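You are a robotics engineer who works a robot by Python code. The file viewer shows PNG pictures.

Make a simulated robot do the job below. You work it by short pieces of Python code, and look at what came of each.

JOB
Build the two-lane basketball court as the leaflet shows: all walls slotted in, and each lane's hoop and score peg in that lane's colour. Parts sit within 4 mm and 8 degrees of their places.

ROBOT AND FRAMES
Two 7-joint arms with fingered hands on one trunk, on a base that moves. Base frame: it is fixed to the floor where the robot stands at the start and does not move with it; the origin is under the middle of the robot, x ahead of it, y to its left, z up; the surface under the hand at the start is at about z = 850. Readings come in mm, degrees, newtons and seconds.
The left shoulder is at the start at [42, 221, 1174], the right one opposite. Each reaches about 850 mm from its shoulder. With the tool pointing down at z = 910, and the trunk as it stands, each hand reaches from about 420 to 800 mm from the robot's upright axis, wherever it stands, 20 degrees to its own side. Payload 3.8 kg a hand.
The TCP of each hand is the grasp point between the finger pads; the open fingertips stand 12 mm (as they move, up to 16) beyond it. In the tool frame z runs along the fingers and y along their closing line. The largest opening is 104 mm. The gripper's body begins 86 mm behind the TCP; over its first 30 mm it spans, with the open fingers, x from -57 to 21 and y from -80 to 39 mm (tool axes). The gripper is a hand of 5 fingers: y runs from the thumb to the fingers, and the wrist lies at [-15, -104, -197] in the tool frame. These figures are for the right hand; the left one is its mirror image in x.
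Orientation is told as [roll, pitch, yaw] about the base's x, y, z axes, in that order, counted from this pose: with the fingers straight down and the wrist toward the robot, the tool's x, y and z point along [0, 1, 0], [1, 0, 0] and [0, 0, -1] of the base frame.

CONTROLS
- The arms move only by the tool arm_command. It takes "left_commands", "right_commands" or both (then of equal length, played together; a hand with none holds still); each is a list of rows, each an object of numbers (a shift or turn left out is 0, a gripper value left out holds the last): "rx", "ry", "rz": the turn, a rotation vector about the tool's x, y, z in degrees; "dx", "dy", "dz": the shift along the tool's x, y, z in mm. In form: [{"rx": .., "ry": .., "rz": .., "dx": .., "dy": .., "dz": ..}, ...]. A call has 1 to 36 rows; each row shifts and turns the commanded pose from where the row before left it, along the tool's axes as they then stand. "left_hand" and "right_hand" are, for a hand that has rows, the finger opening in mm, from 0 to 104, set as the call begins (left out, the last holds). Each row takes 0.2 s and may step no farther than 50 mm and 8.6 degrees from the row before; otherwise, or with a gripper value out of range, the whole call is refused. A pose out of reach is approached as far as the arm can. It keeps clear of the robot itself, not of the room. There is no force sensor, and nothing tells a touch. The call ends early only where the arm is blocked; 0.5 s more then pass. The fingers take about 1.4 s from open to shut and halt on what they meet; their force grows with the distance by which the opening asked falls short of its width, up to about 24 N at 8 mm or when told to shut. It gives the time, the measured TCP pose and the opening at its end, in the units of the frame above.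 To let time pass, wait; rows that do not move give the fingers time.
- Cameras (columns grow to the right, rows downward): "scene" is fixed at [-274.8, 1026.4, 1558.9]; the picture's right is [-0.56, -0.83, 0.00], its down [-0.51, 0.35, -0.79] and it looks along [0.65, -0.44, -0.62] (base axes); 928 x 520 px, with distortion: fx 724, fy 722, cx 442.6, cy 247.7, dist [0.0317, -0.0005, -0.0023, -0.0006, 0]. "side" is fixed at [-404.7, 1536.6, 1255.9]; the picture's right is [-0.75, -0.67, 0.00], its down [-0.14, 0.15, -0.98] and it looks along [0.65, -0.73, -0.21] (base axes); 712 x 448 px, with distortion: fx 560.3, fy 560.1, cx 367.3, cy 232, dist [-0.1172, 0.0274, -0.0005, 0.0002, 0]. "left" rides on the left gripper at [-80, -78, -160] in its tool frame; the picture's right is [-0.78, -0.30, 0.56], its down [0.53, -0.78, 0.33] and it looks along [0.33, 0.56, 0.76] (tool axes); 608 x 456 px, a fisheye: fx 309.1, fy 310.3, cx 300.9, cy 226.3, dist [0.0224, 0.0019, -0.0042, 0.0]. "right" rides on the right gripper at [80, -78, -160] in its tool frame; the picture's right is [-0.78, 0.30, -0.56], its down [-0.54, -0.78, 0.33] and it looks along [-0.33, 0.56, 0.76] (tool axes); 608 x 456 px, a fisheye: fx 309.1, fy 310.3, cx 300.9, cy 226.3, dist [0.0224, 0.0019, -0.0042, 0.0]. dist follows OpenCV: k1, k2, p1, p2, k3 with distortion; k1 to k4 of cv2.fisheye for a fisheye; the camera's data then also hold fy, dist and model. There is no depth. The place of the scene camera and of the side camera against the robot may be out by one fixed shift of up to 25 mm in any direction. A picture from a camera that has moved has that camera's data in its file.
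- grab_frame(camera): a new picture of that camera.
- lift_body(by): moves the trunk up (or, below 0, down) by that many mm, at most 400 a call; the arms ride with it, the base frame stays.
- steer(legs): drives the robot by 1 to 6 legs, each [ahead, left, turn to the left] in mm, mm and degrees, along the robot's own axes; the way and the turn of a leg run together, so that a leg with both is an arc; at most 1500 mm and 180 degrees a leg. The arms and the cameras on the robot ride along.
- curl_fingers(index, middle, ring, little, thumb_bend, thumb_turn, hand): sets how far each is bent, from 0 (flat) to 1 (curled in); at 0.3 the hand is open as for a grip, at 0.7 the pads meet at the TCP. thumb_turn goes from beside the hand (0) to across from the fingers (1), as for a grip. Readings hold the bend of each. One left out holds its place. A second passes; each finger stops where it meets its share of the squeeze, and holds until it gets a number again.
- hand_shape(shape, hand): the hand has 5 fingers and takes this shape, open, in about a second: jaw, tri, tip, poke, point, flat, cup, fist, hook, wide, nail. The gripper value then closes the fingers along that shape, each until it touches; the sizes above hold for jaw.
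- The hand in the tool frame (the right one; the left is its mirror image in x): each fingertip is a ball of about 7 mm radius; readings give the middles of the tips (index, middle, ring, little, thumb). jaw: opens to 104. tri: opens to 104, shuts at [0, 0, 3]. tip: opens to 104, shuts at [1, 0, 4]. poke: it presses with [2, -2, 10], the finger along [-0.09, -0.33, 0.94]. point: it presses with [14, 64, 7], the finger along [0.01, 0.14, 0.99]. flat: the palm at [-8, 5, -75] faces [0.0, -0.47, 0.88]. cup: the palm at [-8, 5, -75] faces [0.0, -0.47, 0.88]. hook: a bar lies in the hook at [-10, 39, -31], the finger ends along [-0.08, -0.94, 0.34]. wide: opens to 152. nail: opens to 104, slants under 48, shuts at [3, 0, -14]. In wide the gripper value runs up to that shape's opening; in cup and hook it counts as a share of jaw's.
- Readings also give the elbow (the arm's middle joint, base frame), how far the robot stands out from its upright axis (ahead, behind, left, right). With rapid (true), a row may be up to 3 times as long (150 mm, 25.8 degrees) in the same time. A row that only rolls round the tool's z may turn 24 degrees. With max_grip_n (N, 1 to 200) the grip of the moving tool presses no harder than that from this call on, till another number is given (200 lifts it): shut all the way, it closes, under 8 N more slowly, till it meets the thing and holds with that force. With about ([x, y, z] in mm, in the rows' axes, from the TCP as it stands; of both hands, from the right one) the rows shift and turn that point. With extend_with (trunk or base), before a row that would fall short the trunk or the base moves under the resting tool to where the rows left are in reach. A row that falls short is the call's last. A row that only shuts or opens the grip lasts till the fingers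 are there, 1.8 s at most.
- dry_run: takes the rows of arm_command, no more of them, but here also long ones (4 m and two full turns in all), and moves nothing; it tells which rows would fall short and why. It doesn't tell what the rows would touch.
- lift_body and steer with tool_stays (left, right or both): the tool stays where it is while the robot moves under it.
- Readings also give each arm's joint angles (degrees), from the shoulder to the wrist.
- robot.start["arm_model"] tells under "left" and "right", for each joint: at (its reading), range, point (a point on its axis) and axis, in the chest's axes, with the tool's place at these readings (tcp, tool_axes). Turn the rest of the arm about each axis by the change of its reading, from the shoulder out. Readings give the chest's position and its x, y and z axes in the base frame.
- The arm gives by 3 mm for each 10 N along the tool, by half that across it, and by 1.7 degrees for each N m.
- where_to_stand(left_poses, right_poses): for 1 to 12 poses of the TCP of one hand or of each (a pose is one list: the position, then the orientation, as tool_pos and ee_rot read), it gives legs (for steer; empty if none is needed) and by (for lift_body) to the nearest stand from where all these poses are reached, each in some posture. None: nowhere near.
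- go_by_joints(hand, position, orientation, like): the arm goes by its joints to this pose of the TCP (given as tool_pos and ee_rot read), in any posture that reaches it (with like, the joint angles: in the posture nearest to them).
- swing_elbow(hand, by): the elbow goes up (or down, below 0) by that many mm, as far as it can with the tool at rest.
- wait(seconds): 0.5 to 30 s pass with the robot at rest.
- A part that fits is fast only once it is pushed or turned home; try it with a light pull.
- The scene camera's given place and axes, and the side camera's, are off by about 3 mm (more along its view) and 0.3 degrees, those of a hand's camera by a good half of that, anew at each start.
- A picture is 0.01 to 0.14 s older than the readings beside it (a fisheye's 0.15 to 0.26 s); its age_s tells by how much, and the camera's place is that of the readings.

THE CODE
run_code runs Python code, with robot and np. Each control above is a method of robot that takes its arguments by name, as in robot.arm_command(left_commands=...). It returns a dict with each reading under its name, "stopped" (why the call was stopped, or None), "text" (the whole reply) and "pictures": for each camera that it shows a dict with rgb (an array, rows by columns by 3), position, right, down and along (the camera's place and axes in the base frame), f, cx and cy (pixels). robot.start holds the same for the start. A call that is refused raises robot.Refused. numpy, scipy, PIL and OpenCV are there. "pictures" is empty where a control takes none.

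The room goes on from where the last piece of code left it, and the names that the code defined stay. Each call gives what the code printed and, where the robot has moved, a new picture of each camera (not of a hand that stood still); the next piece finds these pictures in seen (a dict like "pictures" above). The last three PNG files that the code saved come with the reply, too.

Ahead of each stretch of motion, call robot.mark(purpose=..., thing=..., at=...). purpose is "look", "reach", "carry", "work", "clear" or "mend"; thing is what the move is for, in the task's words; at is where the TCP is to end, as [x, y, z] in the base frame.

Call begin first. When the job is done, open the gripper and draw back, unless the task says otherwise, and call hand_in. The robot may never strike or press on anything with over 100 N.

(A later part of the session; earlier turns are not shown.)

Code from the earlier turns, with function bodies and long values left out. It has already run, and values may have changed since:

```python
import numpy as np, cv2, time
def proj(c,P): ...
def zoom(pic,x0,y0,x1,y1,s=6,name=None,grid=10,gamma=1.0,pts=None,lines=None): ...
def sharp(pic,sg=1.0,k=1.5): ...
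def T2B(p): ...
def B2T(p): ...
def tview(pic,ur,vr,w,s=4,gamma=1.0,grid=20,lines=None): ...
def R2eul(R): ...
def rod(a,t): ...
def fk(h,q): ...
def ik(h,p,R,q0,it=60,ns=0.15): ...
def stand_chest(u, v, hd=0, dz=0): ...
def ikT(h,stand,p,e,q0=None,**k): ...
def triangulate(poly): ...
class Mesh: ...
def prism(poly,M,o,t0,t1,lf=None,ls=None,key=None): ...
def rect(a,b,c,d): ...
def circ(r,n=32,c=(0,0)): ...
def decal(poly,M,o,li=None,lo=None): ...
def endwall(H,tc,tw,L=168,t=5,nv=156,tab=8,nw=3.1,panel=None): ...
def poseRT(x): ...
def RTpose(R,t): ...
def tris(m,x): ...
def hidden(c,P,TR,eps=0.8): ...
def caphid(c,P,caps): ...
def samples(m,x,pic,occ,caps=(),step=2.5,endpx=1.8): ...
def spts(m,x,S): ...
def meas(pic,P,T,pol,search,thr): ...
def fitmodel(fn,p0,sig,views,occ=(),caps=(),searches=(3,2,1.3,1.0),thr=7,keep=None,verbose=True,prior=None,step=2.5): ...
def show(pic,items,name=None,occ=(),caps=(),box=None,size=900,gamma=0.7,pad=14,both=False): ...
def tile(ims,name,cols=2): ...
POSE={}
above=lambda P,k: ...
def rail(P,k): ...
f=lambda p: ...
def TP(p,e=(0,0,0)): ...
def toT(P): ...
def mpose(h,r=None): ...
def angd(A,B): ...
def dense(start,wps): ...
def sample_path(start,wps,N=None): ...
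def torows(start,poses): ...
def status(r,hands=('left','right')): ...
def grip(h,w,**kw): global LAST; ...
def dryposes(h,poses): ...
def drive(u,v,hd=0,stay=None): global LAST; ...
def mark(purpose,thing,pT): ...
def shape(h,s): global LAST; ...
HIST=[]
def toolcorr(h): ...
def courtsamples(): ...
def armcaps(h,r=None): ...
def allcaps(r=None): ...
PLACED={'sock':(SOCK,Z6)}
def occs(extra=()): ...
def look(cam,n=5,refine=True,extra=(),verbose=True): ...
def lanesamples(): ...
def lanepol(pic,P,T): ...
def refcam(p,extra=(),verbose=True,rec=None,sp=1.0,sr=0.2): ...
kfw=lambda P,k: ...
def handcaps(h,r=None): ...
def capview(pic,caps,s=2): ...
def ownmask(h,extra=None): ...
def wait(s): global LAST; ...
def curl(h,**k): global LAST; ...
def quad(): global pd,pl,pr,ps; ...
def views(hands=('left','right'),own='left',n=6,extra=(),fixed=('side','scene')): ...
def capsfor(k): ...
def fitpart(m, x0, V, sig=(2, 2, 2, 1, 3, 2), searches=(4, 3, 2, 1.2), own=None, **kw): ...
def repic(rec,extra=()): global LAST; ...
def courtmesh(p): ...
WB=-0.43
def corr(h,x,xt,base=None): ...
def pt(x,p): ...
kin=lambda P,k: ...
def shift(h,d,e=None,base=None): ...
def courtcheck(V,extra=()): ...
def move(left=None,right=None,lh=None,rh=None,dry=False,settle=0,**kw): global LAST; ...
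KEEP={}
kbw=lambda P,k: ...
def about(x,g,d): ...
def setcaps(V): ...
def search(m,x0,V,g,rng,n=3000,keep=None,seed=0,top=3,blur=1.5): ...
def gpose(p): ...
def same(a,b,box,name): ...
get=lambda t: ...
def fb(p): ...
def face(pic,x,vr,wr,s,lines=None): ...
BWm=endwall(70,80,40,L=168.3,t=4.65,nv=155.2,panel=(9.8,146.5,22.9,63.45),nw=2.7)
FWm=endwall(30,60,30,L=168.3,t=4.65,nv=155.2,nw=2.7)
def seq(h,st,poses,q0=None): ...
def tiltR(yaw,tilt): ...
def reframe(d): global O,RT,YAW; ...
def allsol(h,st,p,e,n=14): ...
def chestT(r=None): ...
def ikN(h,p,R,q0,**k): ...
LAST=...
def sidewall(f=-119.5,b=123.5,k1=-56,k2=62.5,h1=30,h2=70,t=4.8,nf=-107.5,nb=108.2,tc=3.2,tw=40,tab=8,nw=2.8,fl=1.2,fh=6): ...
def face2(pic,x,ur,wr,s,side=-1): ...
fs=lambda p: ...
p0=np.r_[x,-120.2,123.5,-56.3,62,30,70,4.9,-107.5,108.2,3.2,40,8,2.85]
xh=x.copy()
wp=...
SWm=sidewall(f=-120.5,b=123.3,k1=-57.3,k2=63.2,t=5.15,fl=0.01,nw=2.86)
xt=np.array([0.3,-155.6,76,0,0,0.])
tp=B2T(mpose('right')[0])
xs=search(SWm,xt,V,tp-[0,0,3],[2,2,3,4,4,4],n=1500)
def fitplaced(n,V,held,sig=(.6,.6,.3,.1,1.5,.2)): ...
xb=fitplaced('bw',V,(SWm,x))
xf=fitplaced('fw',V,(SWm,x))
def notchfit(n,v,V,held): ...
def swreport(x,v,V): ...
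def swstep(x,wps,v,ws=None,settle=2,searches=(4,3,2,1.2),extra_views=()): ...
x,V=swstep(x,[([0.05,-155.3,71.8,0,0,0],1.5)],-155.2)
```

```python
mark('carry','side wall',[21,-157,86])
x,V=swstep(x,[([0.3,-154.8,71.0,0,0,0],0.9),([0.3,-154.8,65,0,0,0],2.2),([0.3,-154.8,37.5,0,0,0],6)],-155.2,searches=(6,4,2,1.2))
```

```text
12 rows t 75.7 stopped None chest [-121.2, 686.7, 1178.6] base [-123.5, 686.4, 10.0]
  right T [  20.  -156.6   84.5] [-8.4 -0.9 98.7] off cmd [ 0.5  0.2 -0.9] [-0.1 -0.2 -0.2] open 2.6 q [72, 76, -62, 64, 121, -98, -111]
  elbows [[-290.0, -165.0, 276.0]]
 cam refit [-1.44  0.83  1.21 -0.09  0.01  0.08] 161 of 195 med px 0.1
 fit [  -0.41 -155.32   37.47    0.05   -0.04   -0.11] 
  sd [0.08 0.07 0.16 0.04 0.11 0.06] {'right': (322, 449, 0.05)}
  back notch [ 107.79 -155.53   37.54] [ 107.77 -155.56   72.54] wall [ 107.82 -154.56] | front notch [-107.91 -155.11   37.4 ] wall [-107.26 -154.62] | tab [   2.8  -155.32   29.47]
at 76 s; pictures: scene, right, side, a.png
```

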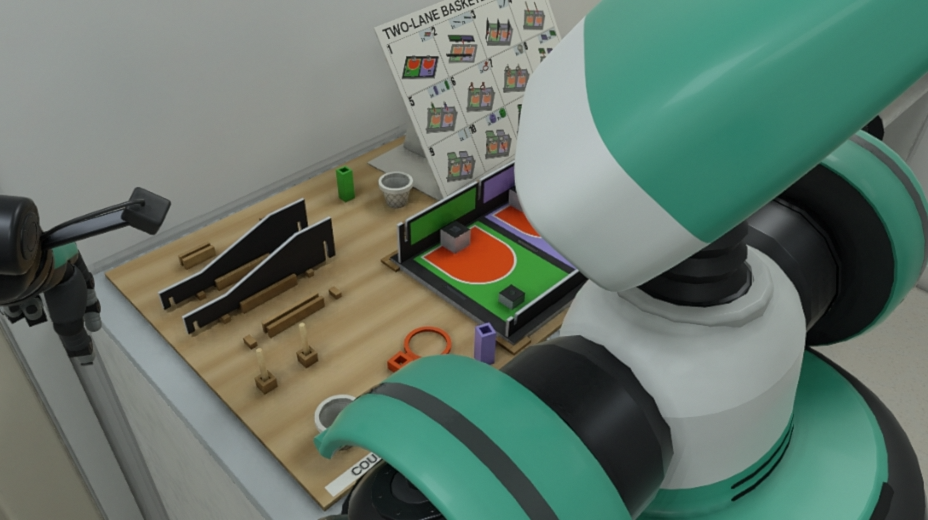

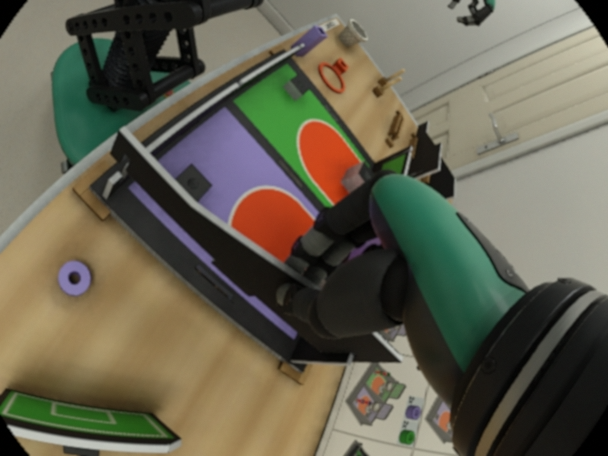

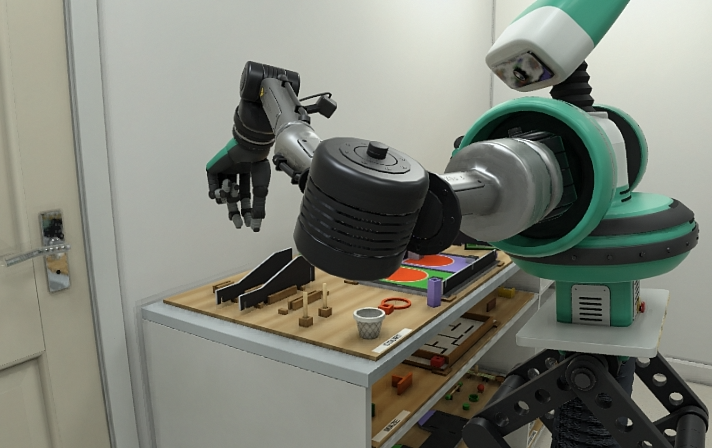

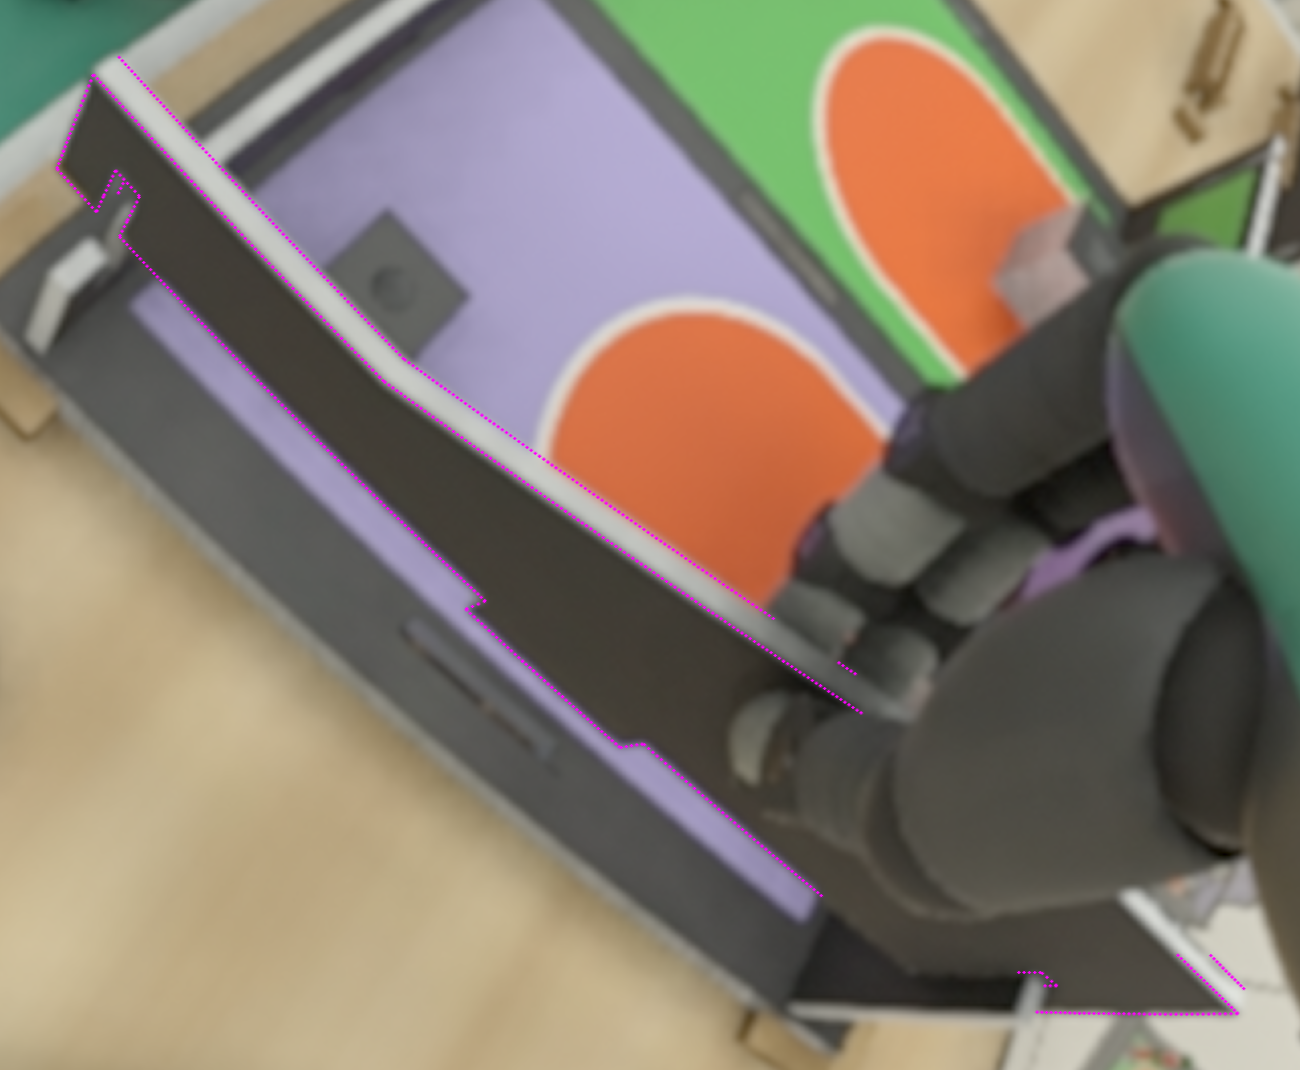

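```python
mark('carry','side wall',[21,-157,65])
x,V=swstep(x,[([0.05,-154.95,36.6,0,0,0],0.9),([0.05,-154.95,27,0,0,0],2.2),([0.05,-154.95,17.3,0,0,0],3.5)],-155.2,searches=(6,4,2,1.2))
```

```text
12 rows t 78.6 stopped None chest [-121.4, 687.2, 1178.6] base [-123.4, 686.5, 10.0]
  right T [  20.7 -155.3   67.4] [-8.2 -0.8 99.1] off cmd [0.7 1.  2.2] [ 0.  -0.1  0.1] open 3.1 q [70, 75, -63, 64, 121, -96, -113]
  elbows [[-291.0, -167.0, 272.0]]
 cam refit [-1.23  0.67  0.8  -0.1  -0.03 -0.18] 135 of 153 med px 0.08
 fit [  -1.89 -155.24   21.76    0.49   -6.08   -0.09] 
  sd [0.11 0.08 0.15 0.07 0.13 0.07] {'right': (276, 452, 0.06)}
  back notch [ 105.7  -155.41   33.21] [ 102.   -155.7    68.02] wall [ 107.78 -153.66] | front notch [-108.78 -155.07   10.37] wall [-108.51 -156.12] | tab [   2.14 -155.17   14.14]
at 79 s; pictures: scene, right, side, a.png
```

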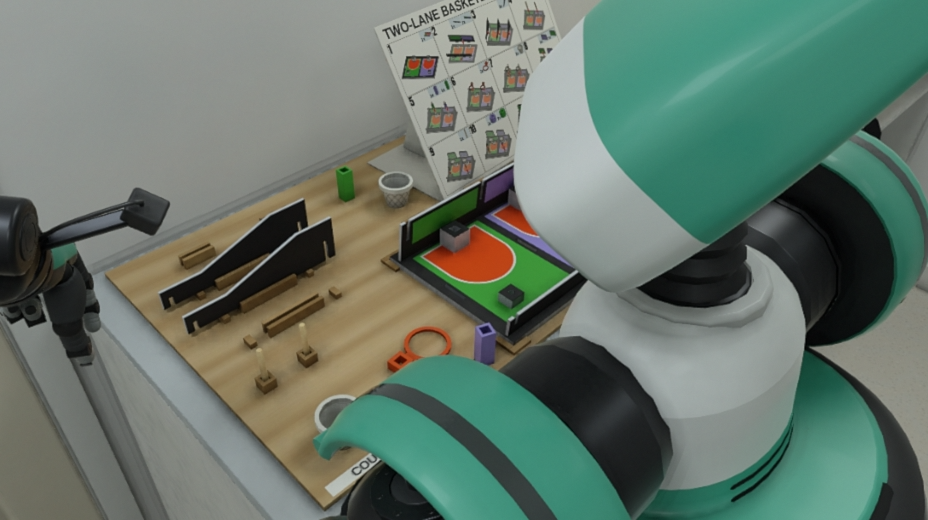

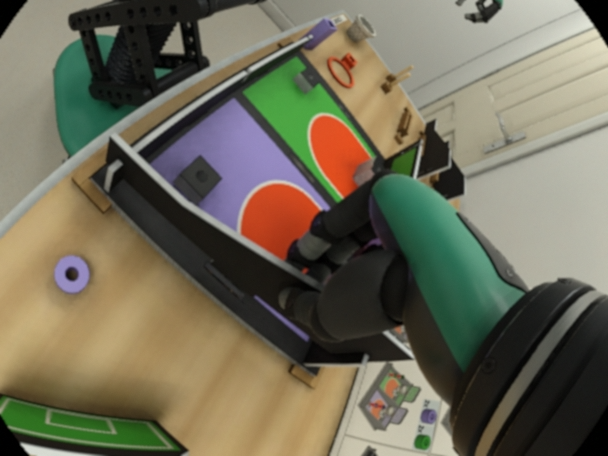

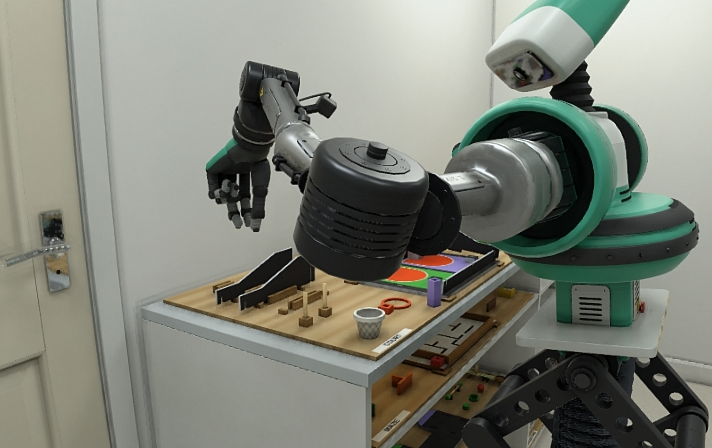

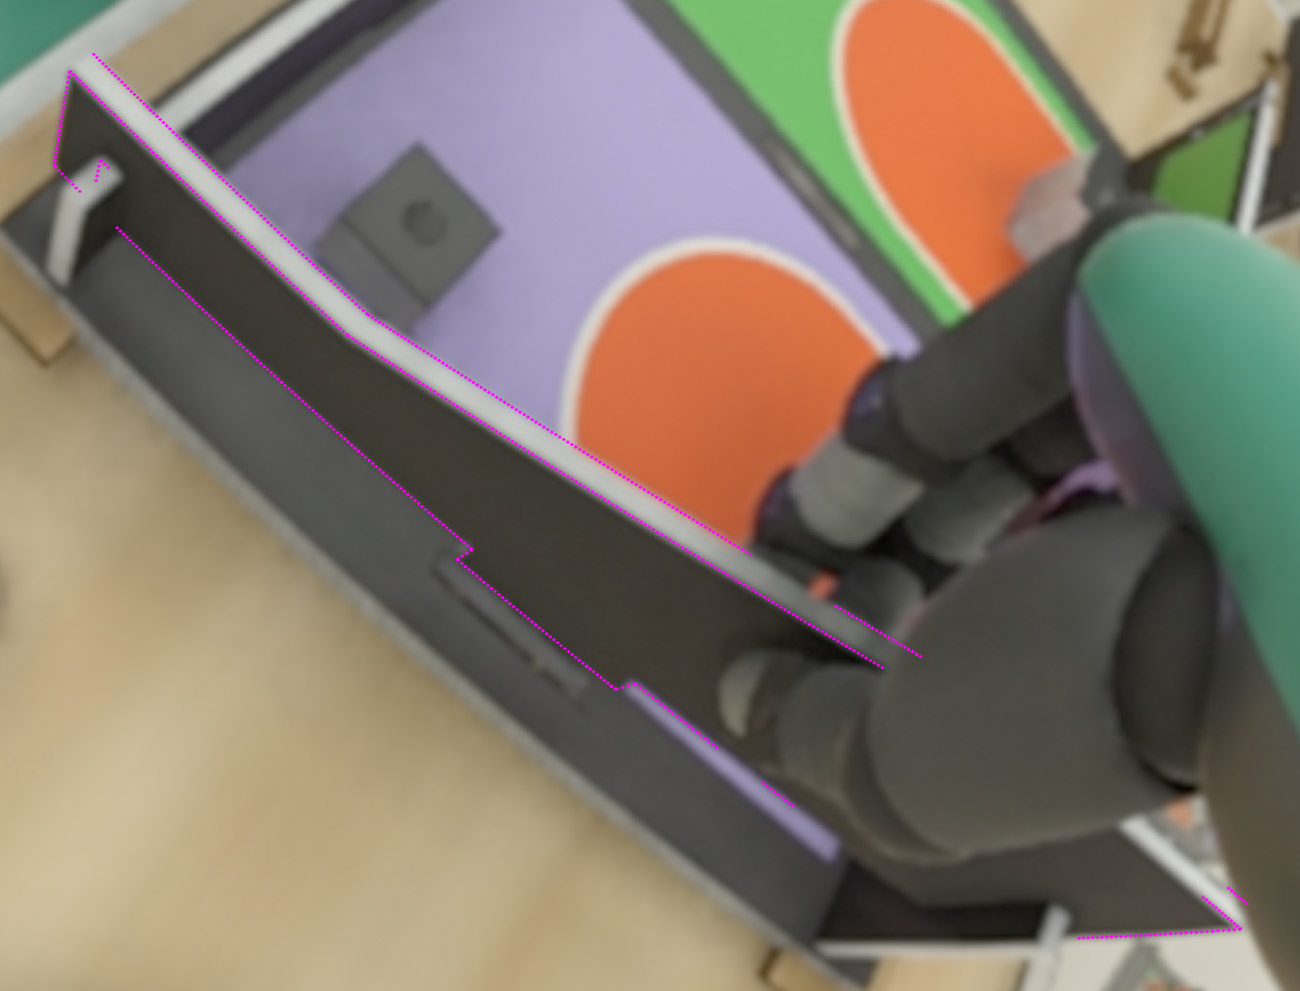

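```python
BWr=endwall(70,80,40,L=168.4,t=5.15,nv=155.4,panel=(9.6,146.7,22.7,63.6),nw=2.87); FWr=endwall(30,60,30,L=168.4,t=5.15,nv=155.4,nw=2.87)
PLACED['bw']=(BWr,np.array([108.4,0,WB,0,0,0])); PLACED['fw']=(FWr,np.array([-107.5,0,WB,0,0,0]))
k_=216.1/215.7
SWm=sidewall(f=-120.55,b=123.5,k1=-57.3,k2=63.3,t=5.15,fl=0.01,nw=2.86,nf=-107.6,nb=108.5,tc=3.1)
for n in ('sw1','sw2'): PLACED[n]=(SWm,POSE[n])
def notchfit(n,v,V,held):
    m,x0=PLACED.pop(n); PLACED['held']=held; top=70 if n=='bw' else 30
    try: y=fitpart(m,x0,V,sig=(.6,.6,0,0,1.5,0),searches=(2,1.2,1.0),keep=lambda P,k:(np.abs(P[:,1]-v)<40)&(P[:,2]>-0.1),verbose=False,step=1.2)
    finally: PLACED[n]=(m,x0); del PLACED['held']
    return np.round([pt(y,[0,0,top/2])[0],y[1]+np.sign(v)*155.4,y[4]],2)
def swreport(x,v,V):
    print('  back notch',np.round(pt(x,[108.5,0,0]),2),np.round(pt(x,[108.5,0,35]),2),'wall',notchfit('bw',v,V,(SWm,x)),'| front notch',np.round(pt(x,[-107.6,0,0]),2),'wall',notchfit('fw',v,V,(SWm,x)),'| tab',np.round(pt(x,[3.1,0,-8]),2))
x=fitpart(SWm,x,V,searches=(2,1.2)); swreport(x,-155.4,V)
mark('mend','side wall',[21,-157,84])
x,V=swstep(x,[([-1.2,-155.2,38,0,0,0],2.5)],-155.4,searches=(6,4,2,1.2))
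```

```text
fit [  -1.88 -155.18   21.63    0.46   -6.07   -0.09] 
  sd [0.11 0.08 0.15 0.07 0.13 0.07] {'right': (274, 448, 0.06)}
  back notch [ 106.02 -155.34   33.11] [ 102.31 -155.61   67.91] wall [ 105.98 -155.02   -4.45] | front notch [-108.87 -155.02   10.25] wall [-108.93 -155.05   -3.99] | tab [   2.05 -155.12   14.01]
9 rows t 80.5 stopped None chest [-121.2, 686.7, 1178.6] base [-123.5, 686.4, 10.0]
  right T [  24.7 -156.1   80.9] [-2.1 -1.2 99.3] off cmd [-0.5 -0.1  1.8] [ 0.1 -0.   0.3] open 2.9 q [75, 69, -63, 56, 116, -104, -109]
  elbows [[-260.0, -151.0, 269.0]]
 cam refit [-0.75  1.06  1.08 -0.05  0.02  0.09] 150 of 189 med px 0.08
 fit [  -1.82 -153.11   34.04    3.66   -1.9     2.36] 
  sd [0.13 0.07 0.17 0.05 0.13 0.07] {'right': (307, 458, 0.07)}
  back notch [ 106.53 -148.64   37.63] [ 105.47 -150.92   72.54] wall [ 106.99 -154.58   -2.42] | front notch [-109.27 -157.54   30.48] wall [-107.16 -154.48    0.54] | tab [   1.52 -152.46   26.17]
at 81 s; pictures: scene, right, side, a.png
```

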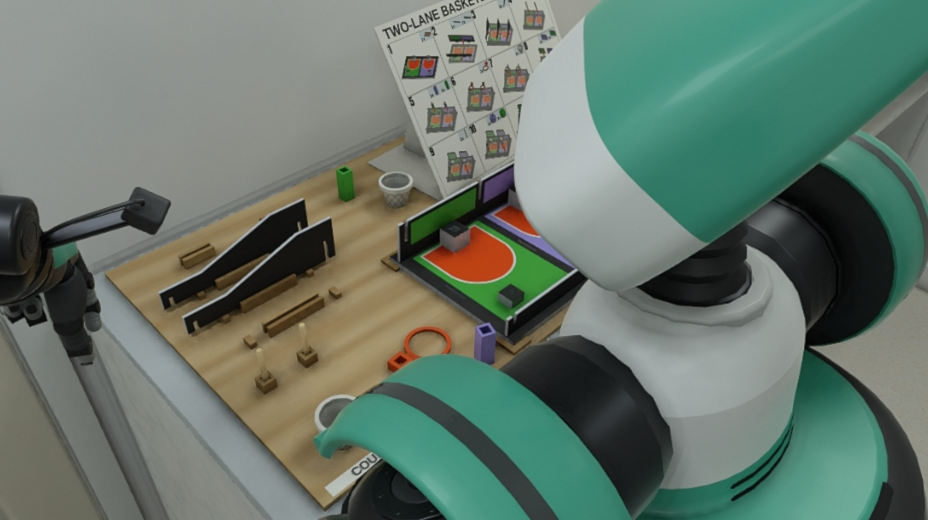

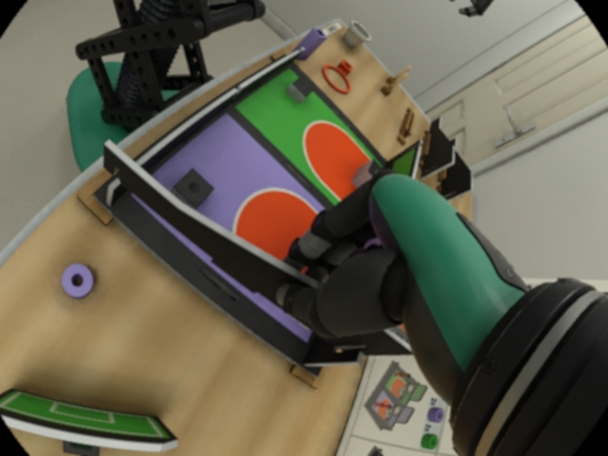

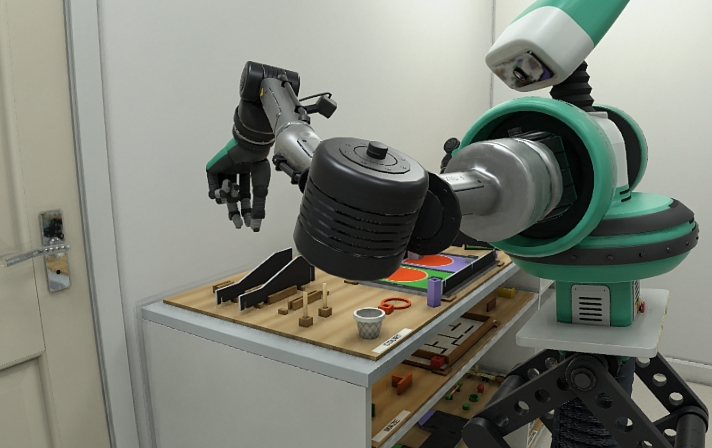

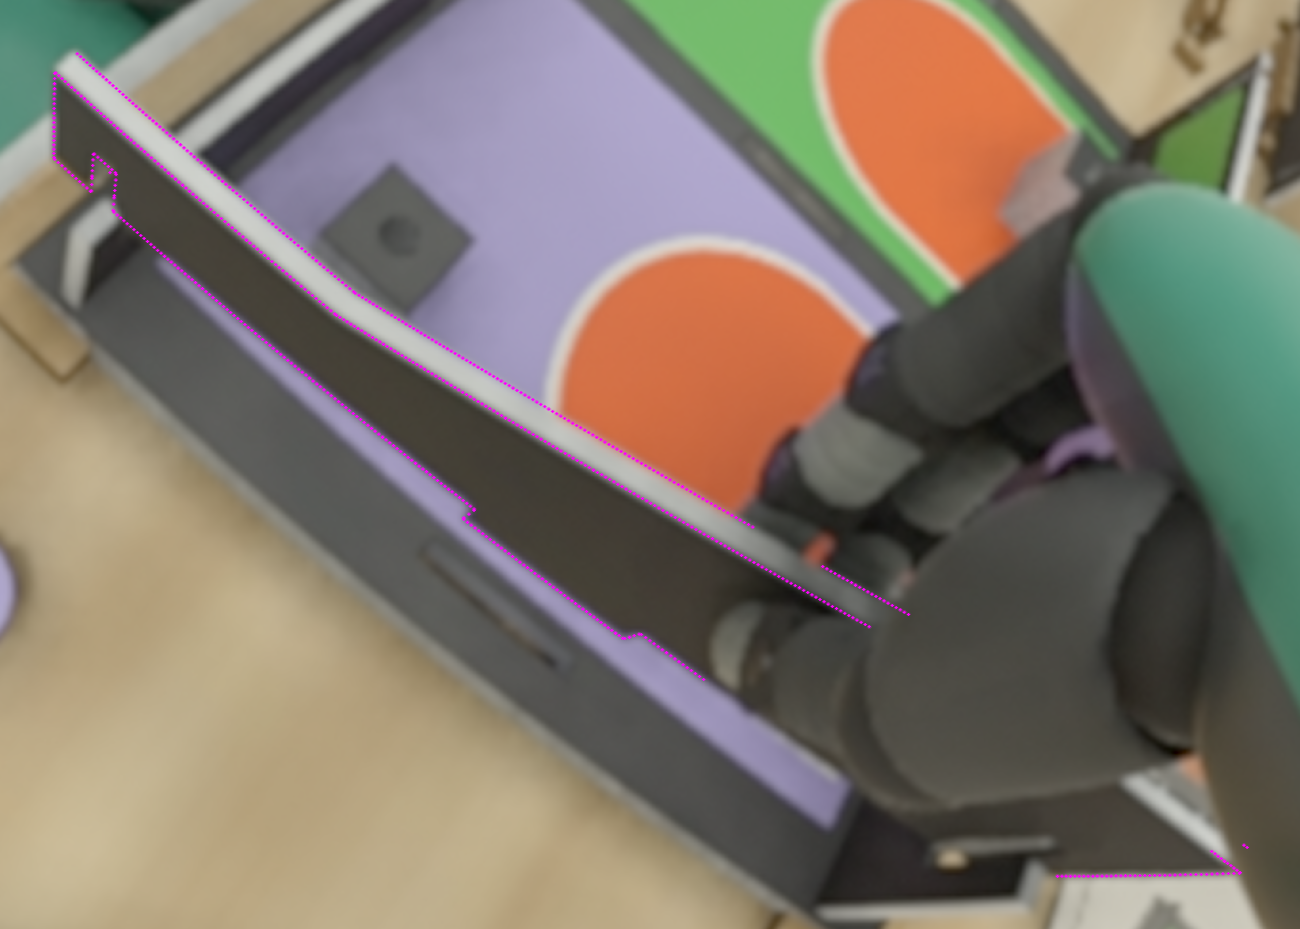

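```python
mark('mend','side wall',[23,-157,84])
x,V=swstep(x,[([0.0,-154.4,37.3,0,0,0],1.5)],-155.4,searches=(6,4,2,1.2))
def crossview(V,x,v,name='b.png'):
    p=V['right']; ims=[]
    for c,hw in (([108.5,v,50],34),([-107.6,v,25],26)):
        q=proj(p,T2B(c)); box=(q[0]-hw*1.3,q[1]-hw*0.8,q[0]+hw*1.3,q[1]+hw*0.8)
        ims+=[zoom(sharp(p,1.2,1.0),*box,780/(2.6*hw),grid=0,gamma=0.45),show(p,[(SWm,x),PLACED['bw'],PLACED['fw']],None,occs([(SWm,x)]),(),box=box,size=780,gamma=0.45)]
    tile(ims,name)
crossview(V,x,-155.4)
```

```text
6 rows t 82.0 stopped None chest [-121.2, 686.7, 1178.6] base [-123.5, 686.4, 10.0]
  right T [  28.1 -155.9   81.7] [ 0.   2.3 96.6] off cmd [-0.3 -0.3  0.1] [-0.1  0.1  0. ] open 1.4 q [76, 69, -64, 59, 114, -103, -104]
  elbows [[-262.0, -154.0, 271.0]]
 cam refit [-1.19  1.45  0.77 -0.03  0.1   0.08] 132 of 195 med px 0.09
 fit [  -0.15 -152.6    33.86   -0.15    3.66   -0.03] 
  sd [0.81 0.47 1.28 0.31 0.48 0.22] {'right': (51, 433, 0.32)}
  back notch [ 108.13 -152.64   26.92] [ 110.36 -152.55   61.85] wall [ 108.38 -154.67    0.44] | front notch [-107.53 -152.55   40.73] wall [-107.14 -154.71    0.15] | tab [   2.43 -152.62   25.67]
at 82 s; pictures: scene, right, side, a.png, b.png
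```

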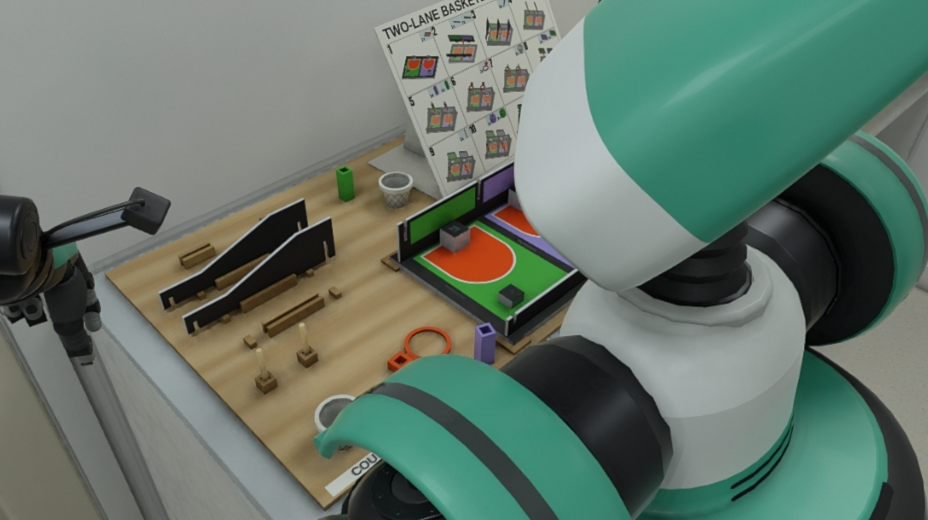

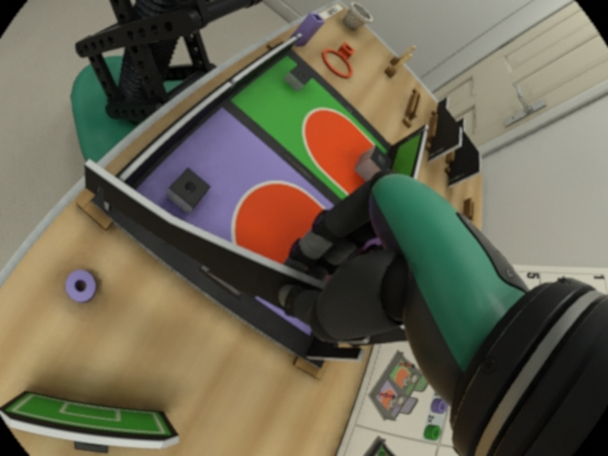

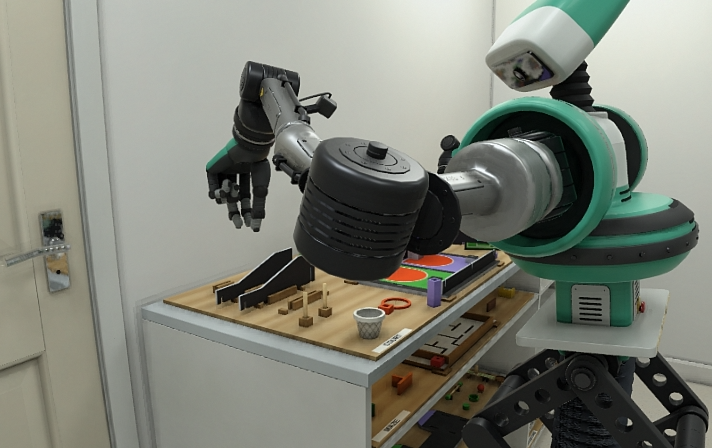

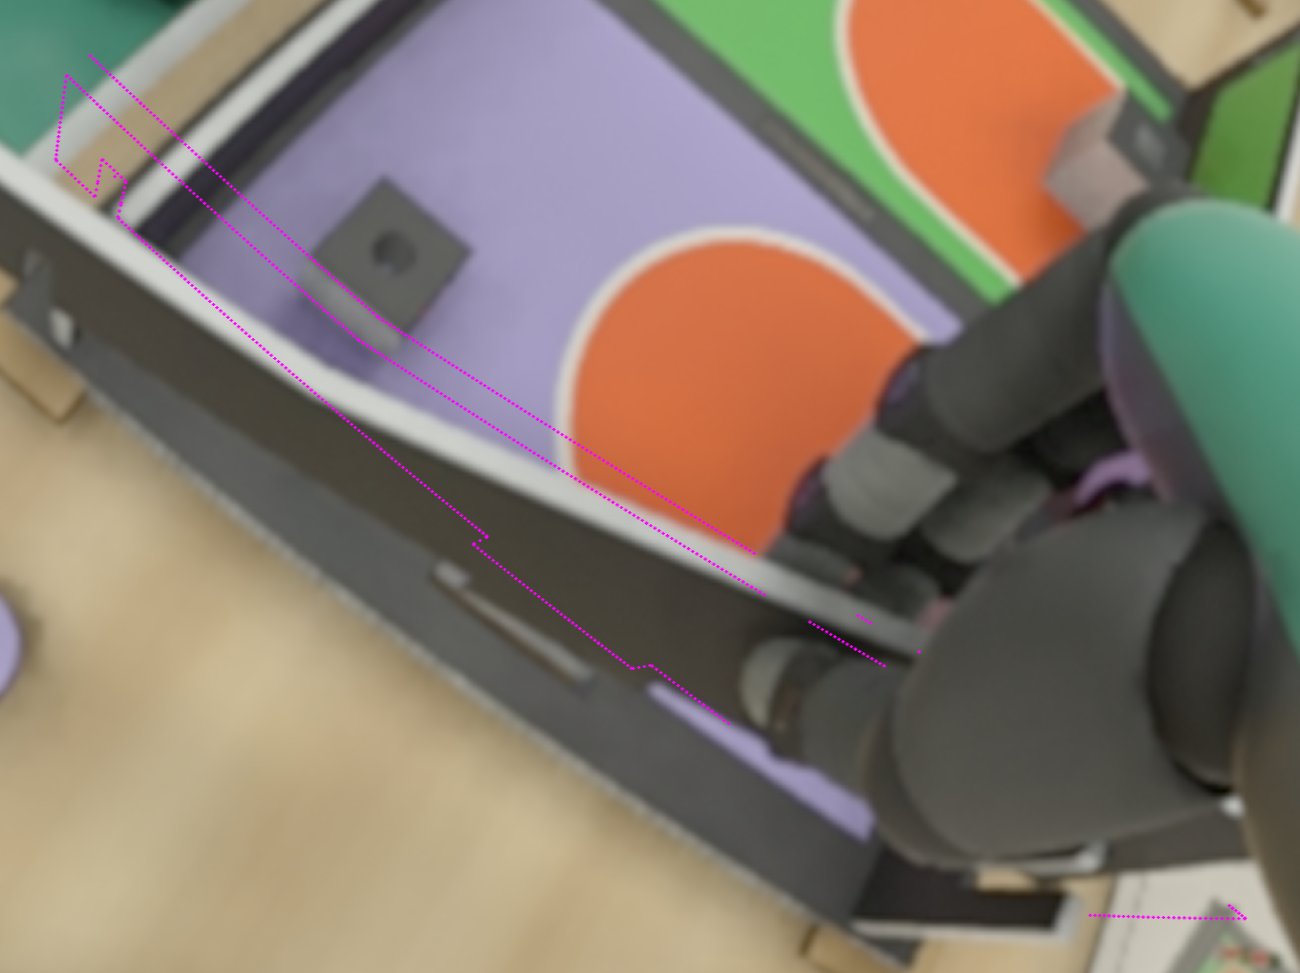

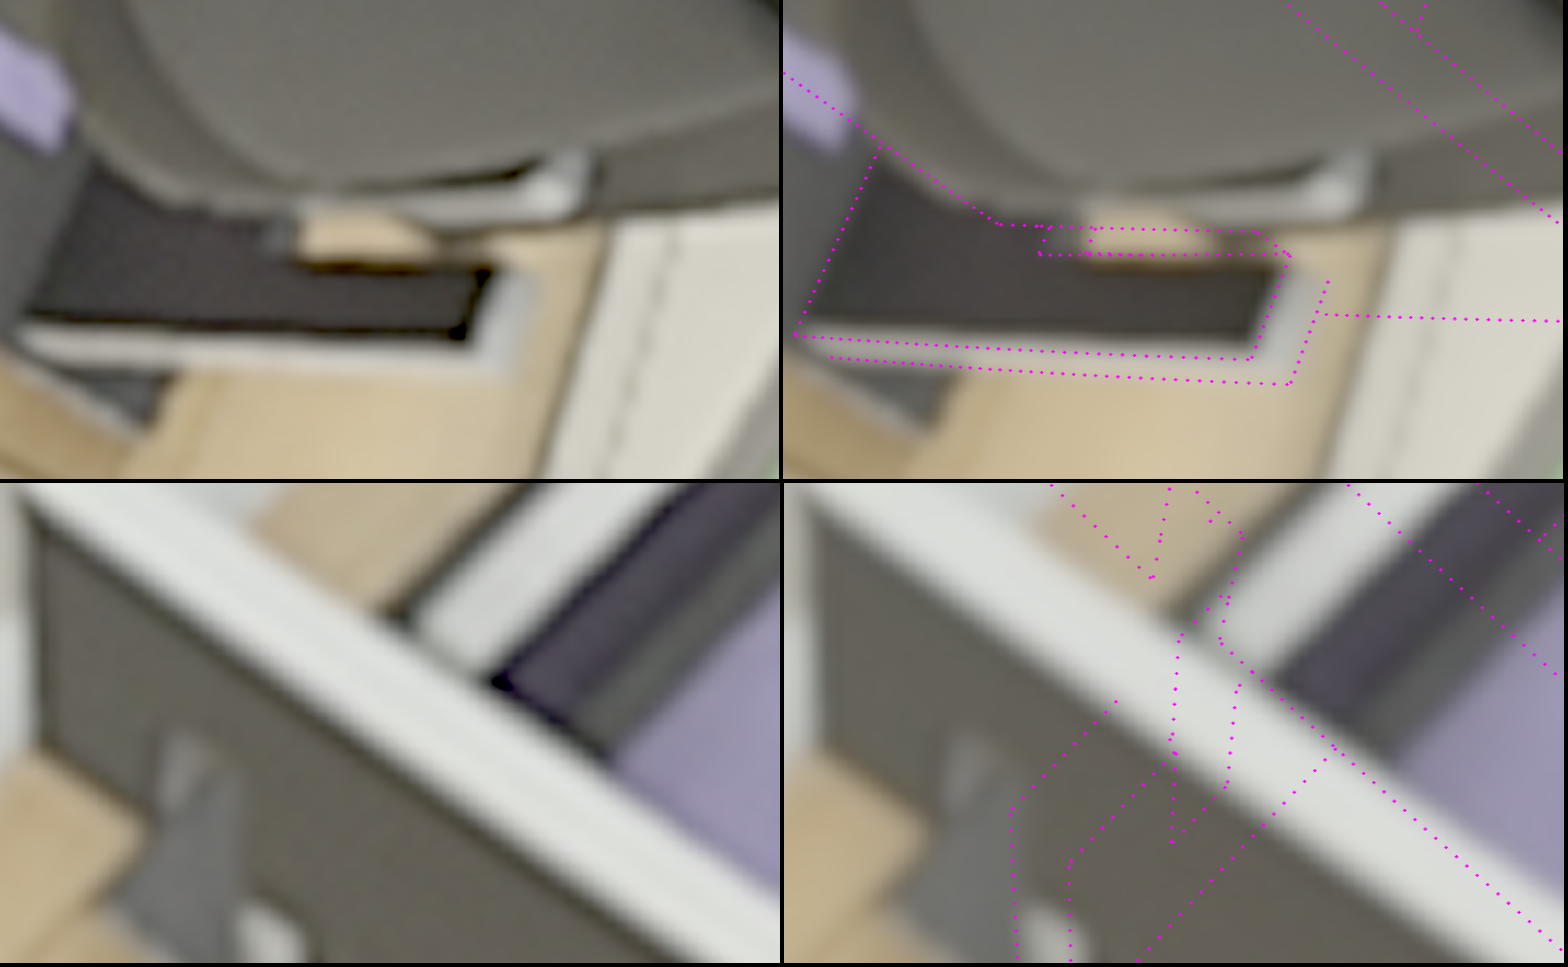

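```python
print(LAST['right_fingertips'],LAST['right_bend'])
for h in HIST:
    if h['cam']=='right' and h['r']['time_s']>65: print(h['r']['time_s'],h['r']['right_fingertips'][0],h['r']['right_fingertips'][1],h['r']['right_fingertips'][4],h['r']['right_bend'],h['r']['right_gripper_width'])
tp=B2T(mpose('right')[0])
xs=search(SWm,[0,-156,37,0,0,6],V,tp-[0,0,3],[3,3,4,8,5,6])
x=fitpart(SWm,xs,V,sig=(3,3,3,4,4,4)); swreport(x,-155.4,V)
show(V['right'],[(SWm,x)],'a.png',occs([(SWm,x)]),handcaps('right'),size=1200,gamma=0.6)
R_=[h for h in HIST if h['cam']=='right' and h['r']['time_s']>65]
tile([zoom(h['raw'],250,190,380,335,3,grid=20,gamma=0.6) for h in R_],'b.png',4)
```

```text
[[5.2, 7.1, 4.2], [-11.5, 8.0, 3.5], [-24.9, -7.0, -55.5], [-37.3, -8.2, -60.9], [-1.3, -7.9, 2.1]] [0.7, 0.7, 0.95, 0.96, 0.69, 1.0]
65.8 [6.9, 7.1, 3.8] [-10.1, 6.7, 4.4] [0.3, -8.9, 3.6] [0.7, 0.7, 0.95, 0.96, 0.7, 1.0] 2.6
67.5 [4.5, 9.2, 3.5] [-10.0, 5.5, 4.7] [-0.5, -8.3, 3.5] [0.7, 0.7, 0.95, 0.96, 0.7, 1.0] 2.6
71.4 [4.5, 9.2, 3.5] [-10.0, 5.5, 4.7] [-0.5, -8.3, 3.5] [0.7, 0.7, 0.95, 0.96, 0.7, 1.0] 2.6
72.9 [4.5, 9.2, 3.5] [-10.0, 5.5, 4.7] [-0.5, -8.3, 3.5] [0.7, 0.7, 0.95, 0.96, 0.7, 1.0] 2.6
75.7 [4.5, 9.2, 3.5] [-10.0, 5.5, 4.7] [-0.5, -8.3, 3.5] [0.7, 0.7, 0.95, 0.96, 0.7, 1.0] 2.6
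78.6 [7.0, 3.9, 3.9] [-11.5, 9.4, 4.2] [-2.5, -10.8, 3.1] [0.7, 0.68, 0.95, 0.96, 0.69, 1.0] 3.1
80.5 [5.6, 7.1, 4.0] [-11.3, 7.3, 3.7] [-0.9, -9.3, 3.1] [0.69, 0.69, 0.95, 0.96, 0.7, 1.0] 2.9
82.0 [5.2, 7.1, 4.2] [-11.5, 8.0, 3.5] [-1.3, -7.9, 2.1] [0.7, 0.7, 0.95, 0.96, 0.69, 1.0] 1.4
 search [(np.float64(6.2), [-3.3, -2.5, -0.0, -1.7, -2.1, -0.4]), (np.float64(6.1), [-0.2, -0.9, -1.7, -2.2, -0.6, 0.4])]
 fit [   0.67 -159.85   38.16   -3.25    0.13    6.7 ] 
  sd [0.15 0.07 0.23 0.07 0.14 0.06] {'right': (255, 464, 0.08)}
  back notch [ 108.43 -147.2    37.91] [ 108.28 -145.22   72.85] wall [ 108.34 -154.71    0.48] | front notch [-106.2  -172.4    38.41] wall [-107.19 -154.63    0.36] | tab [   3.78 -159.94   30.17]
at 82 s; pictures: a.png, b.png
```

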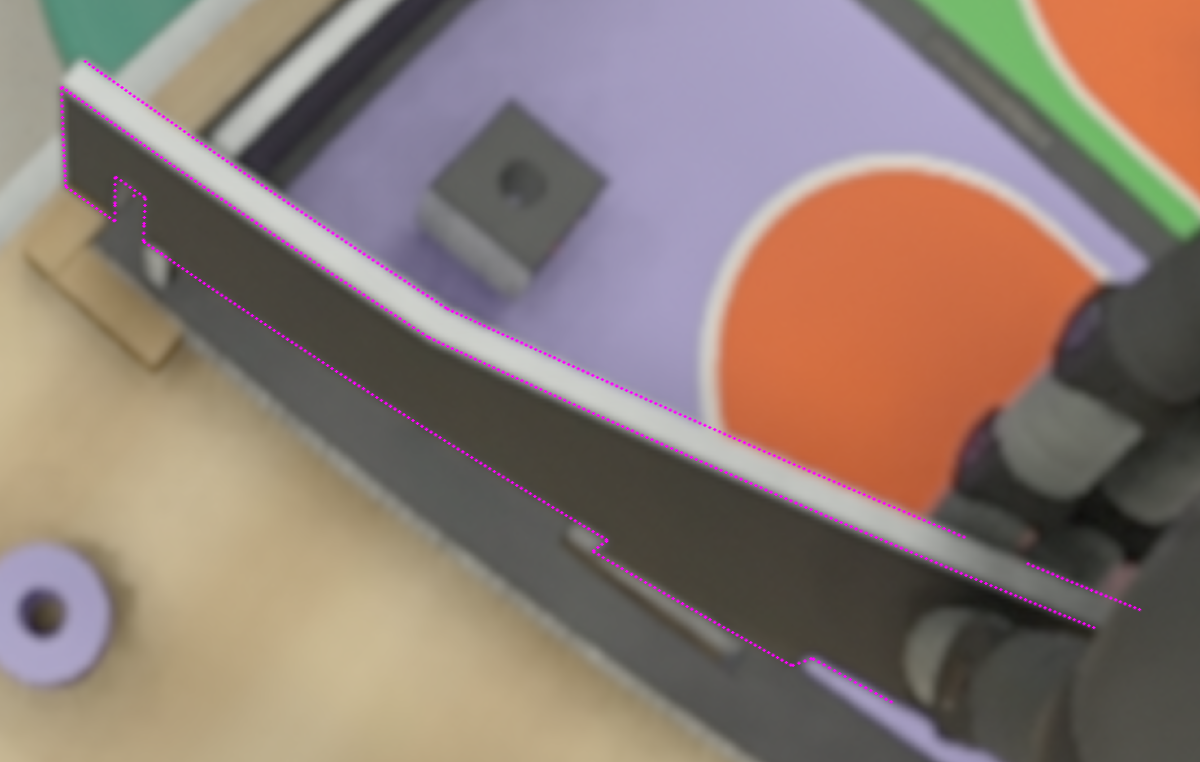

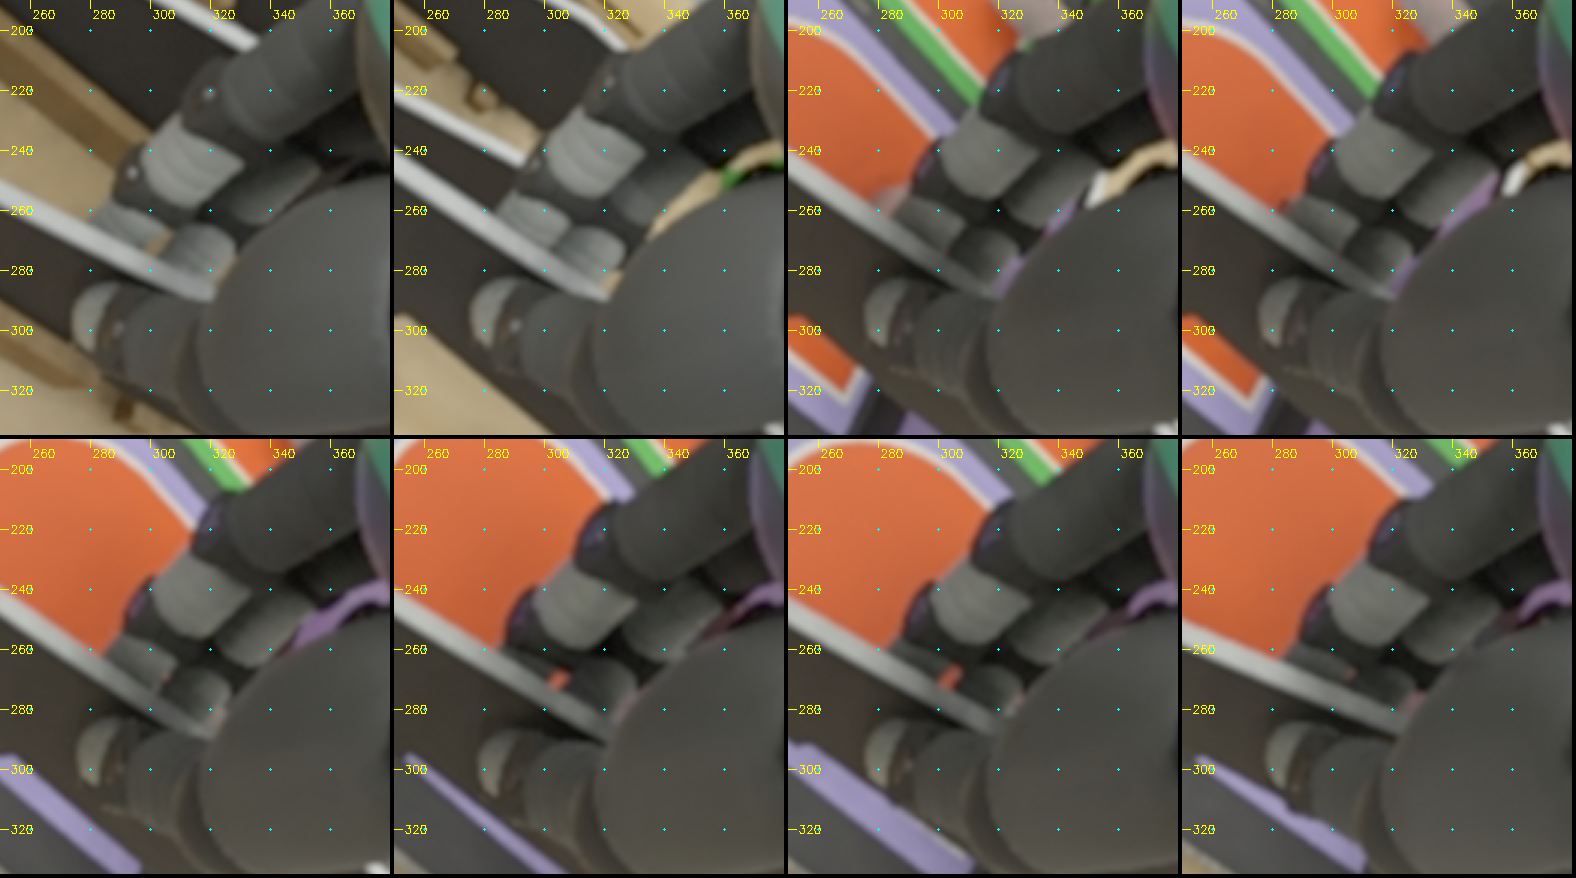

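```python
mark('mend','side wall',[25,-156,82])
x,V=swstep(x,[([0.0,-154.7,37.3,0,0,0],1.5)],-155.4,settle=3,searches=(6,4,2,1.2))
print(LAST['right_fingertips'])
crossview(V,x,-155.4)
R_=[h for h in HIST if h['cam']=='right' and h['r']['time_s']>70]
ims=[]
for i in (1,2):
    p=repic(R_[i],[(SWm,np.array([0.5,-155,(71.7,37.5)[i-1],0,0,0]))]); ims.append(np.rot90(tview(sharp(p,1.2,1),(-25,32),(-172,-140),WB,14,0.4,5,lines=[[(-17.5,-152.5),(23.5,-152.5),(23.5,-158.3),(-17.5,-158.3),(-17.5,-152.5)]]),0))
ims.append(tview(KEEP['right_high'],(-25,32),(-172,-140),WB,14,0.4,5))
tile(ims,'c.png',3)
```

```text
5 rows t 83.5 stopped None chest [-121.2, 686.8, 1178.6] base [-123.5, 686.4, 10.0]
  right T [  28.1 -155.8   81. ] [-0. -1. 90.] off cmd [0.2 0.3 0.2] [-0.   0.   0.1] open 1.9 q [74, 70, -62, 58, 118, -100, -100]
  elbows [[-270.0, -157.0, 274.0]]
 cam refit [-1.    1.51  1.77 -0.13  0.02  0.08] 170 of 207 med px 0.1
 fit [   1.22 -150.98   35.35    4.65   -1.95   -0.96] 
  sd [0.17 0.09 0.25 0.05 0.17 0.08] {'right': (293, 444, 0.1)}
  back notch [ 109.64 -152.79   39.03] [ 108.41 -155.61   73.89] wall [ 108.59 -155.4     0.63] | front notch [-106.3  -149.18   31.69] wall [-107.12 -154.56    0.28] | tab [   4.6  -150.39   27.48]
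[[6.1, 6.3, 3.4], [-11.4, 6.3, 4.6], [-24.9, -7.0, -55.5], [-37.3, -8.2, -60.9], [0.5, -7.9, 2.7]]
at 83 s; pictures: scene, right, side, a.png, b.png, c.png
```

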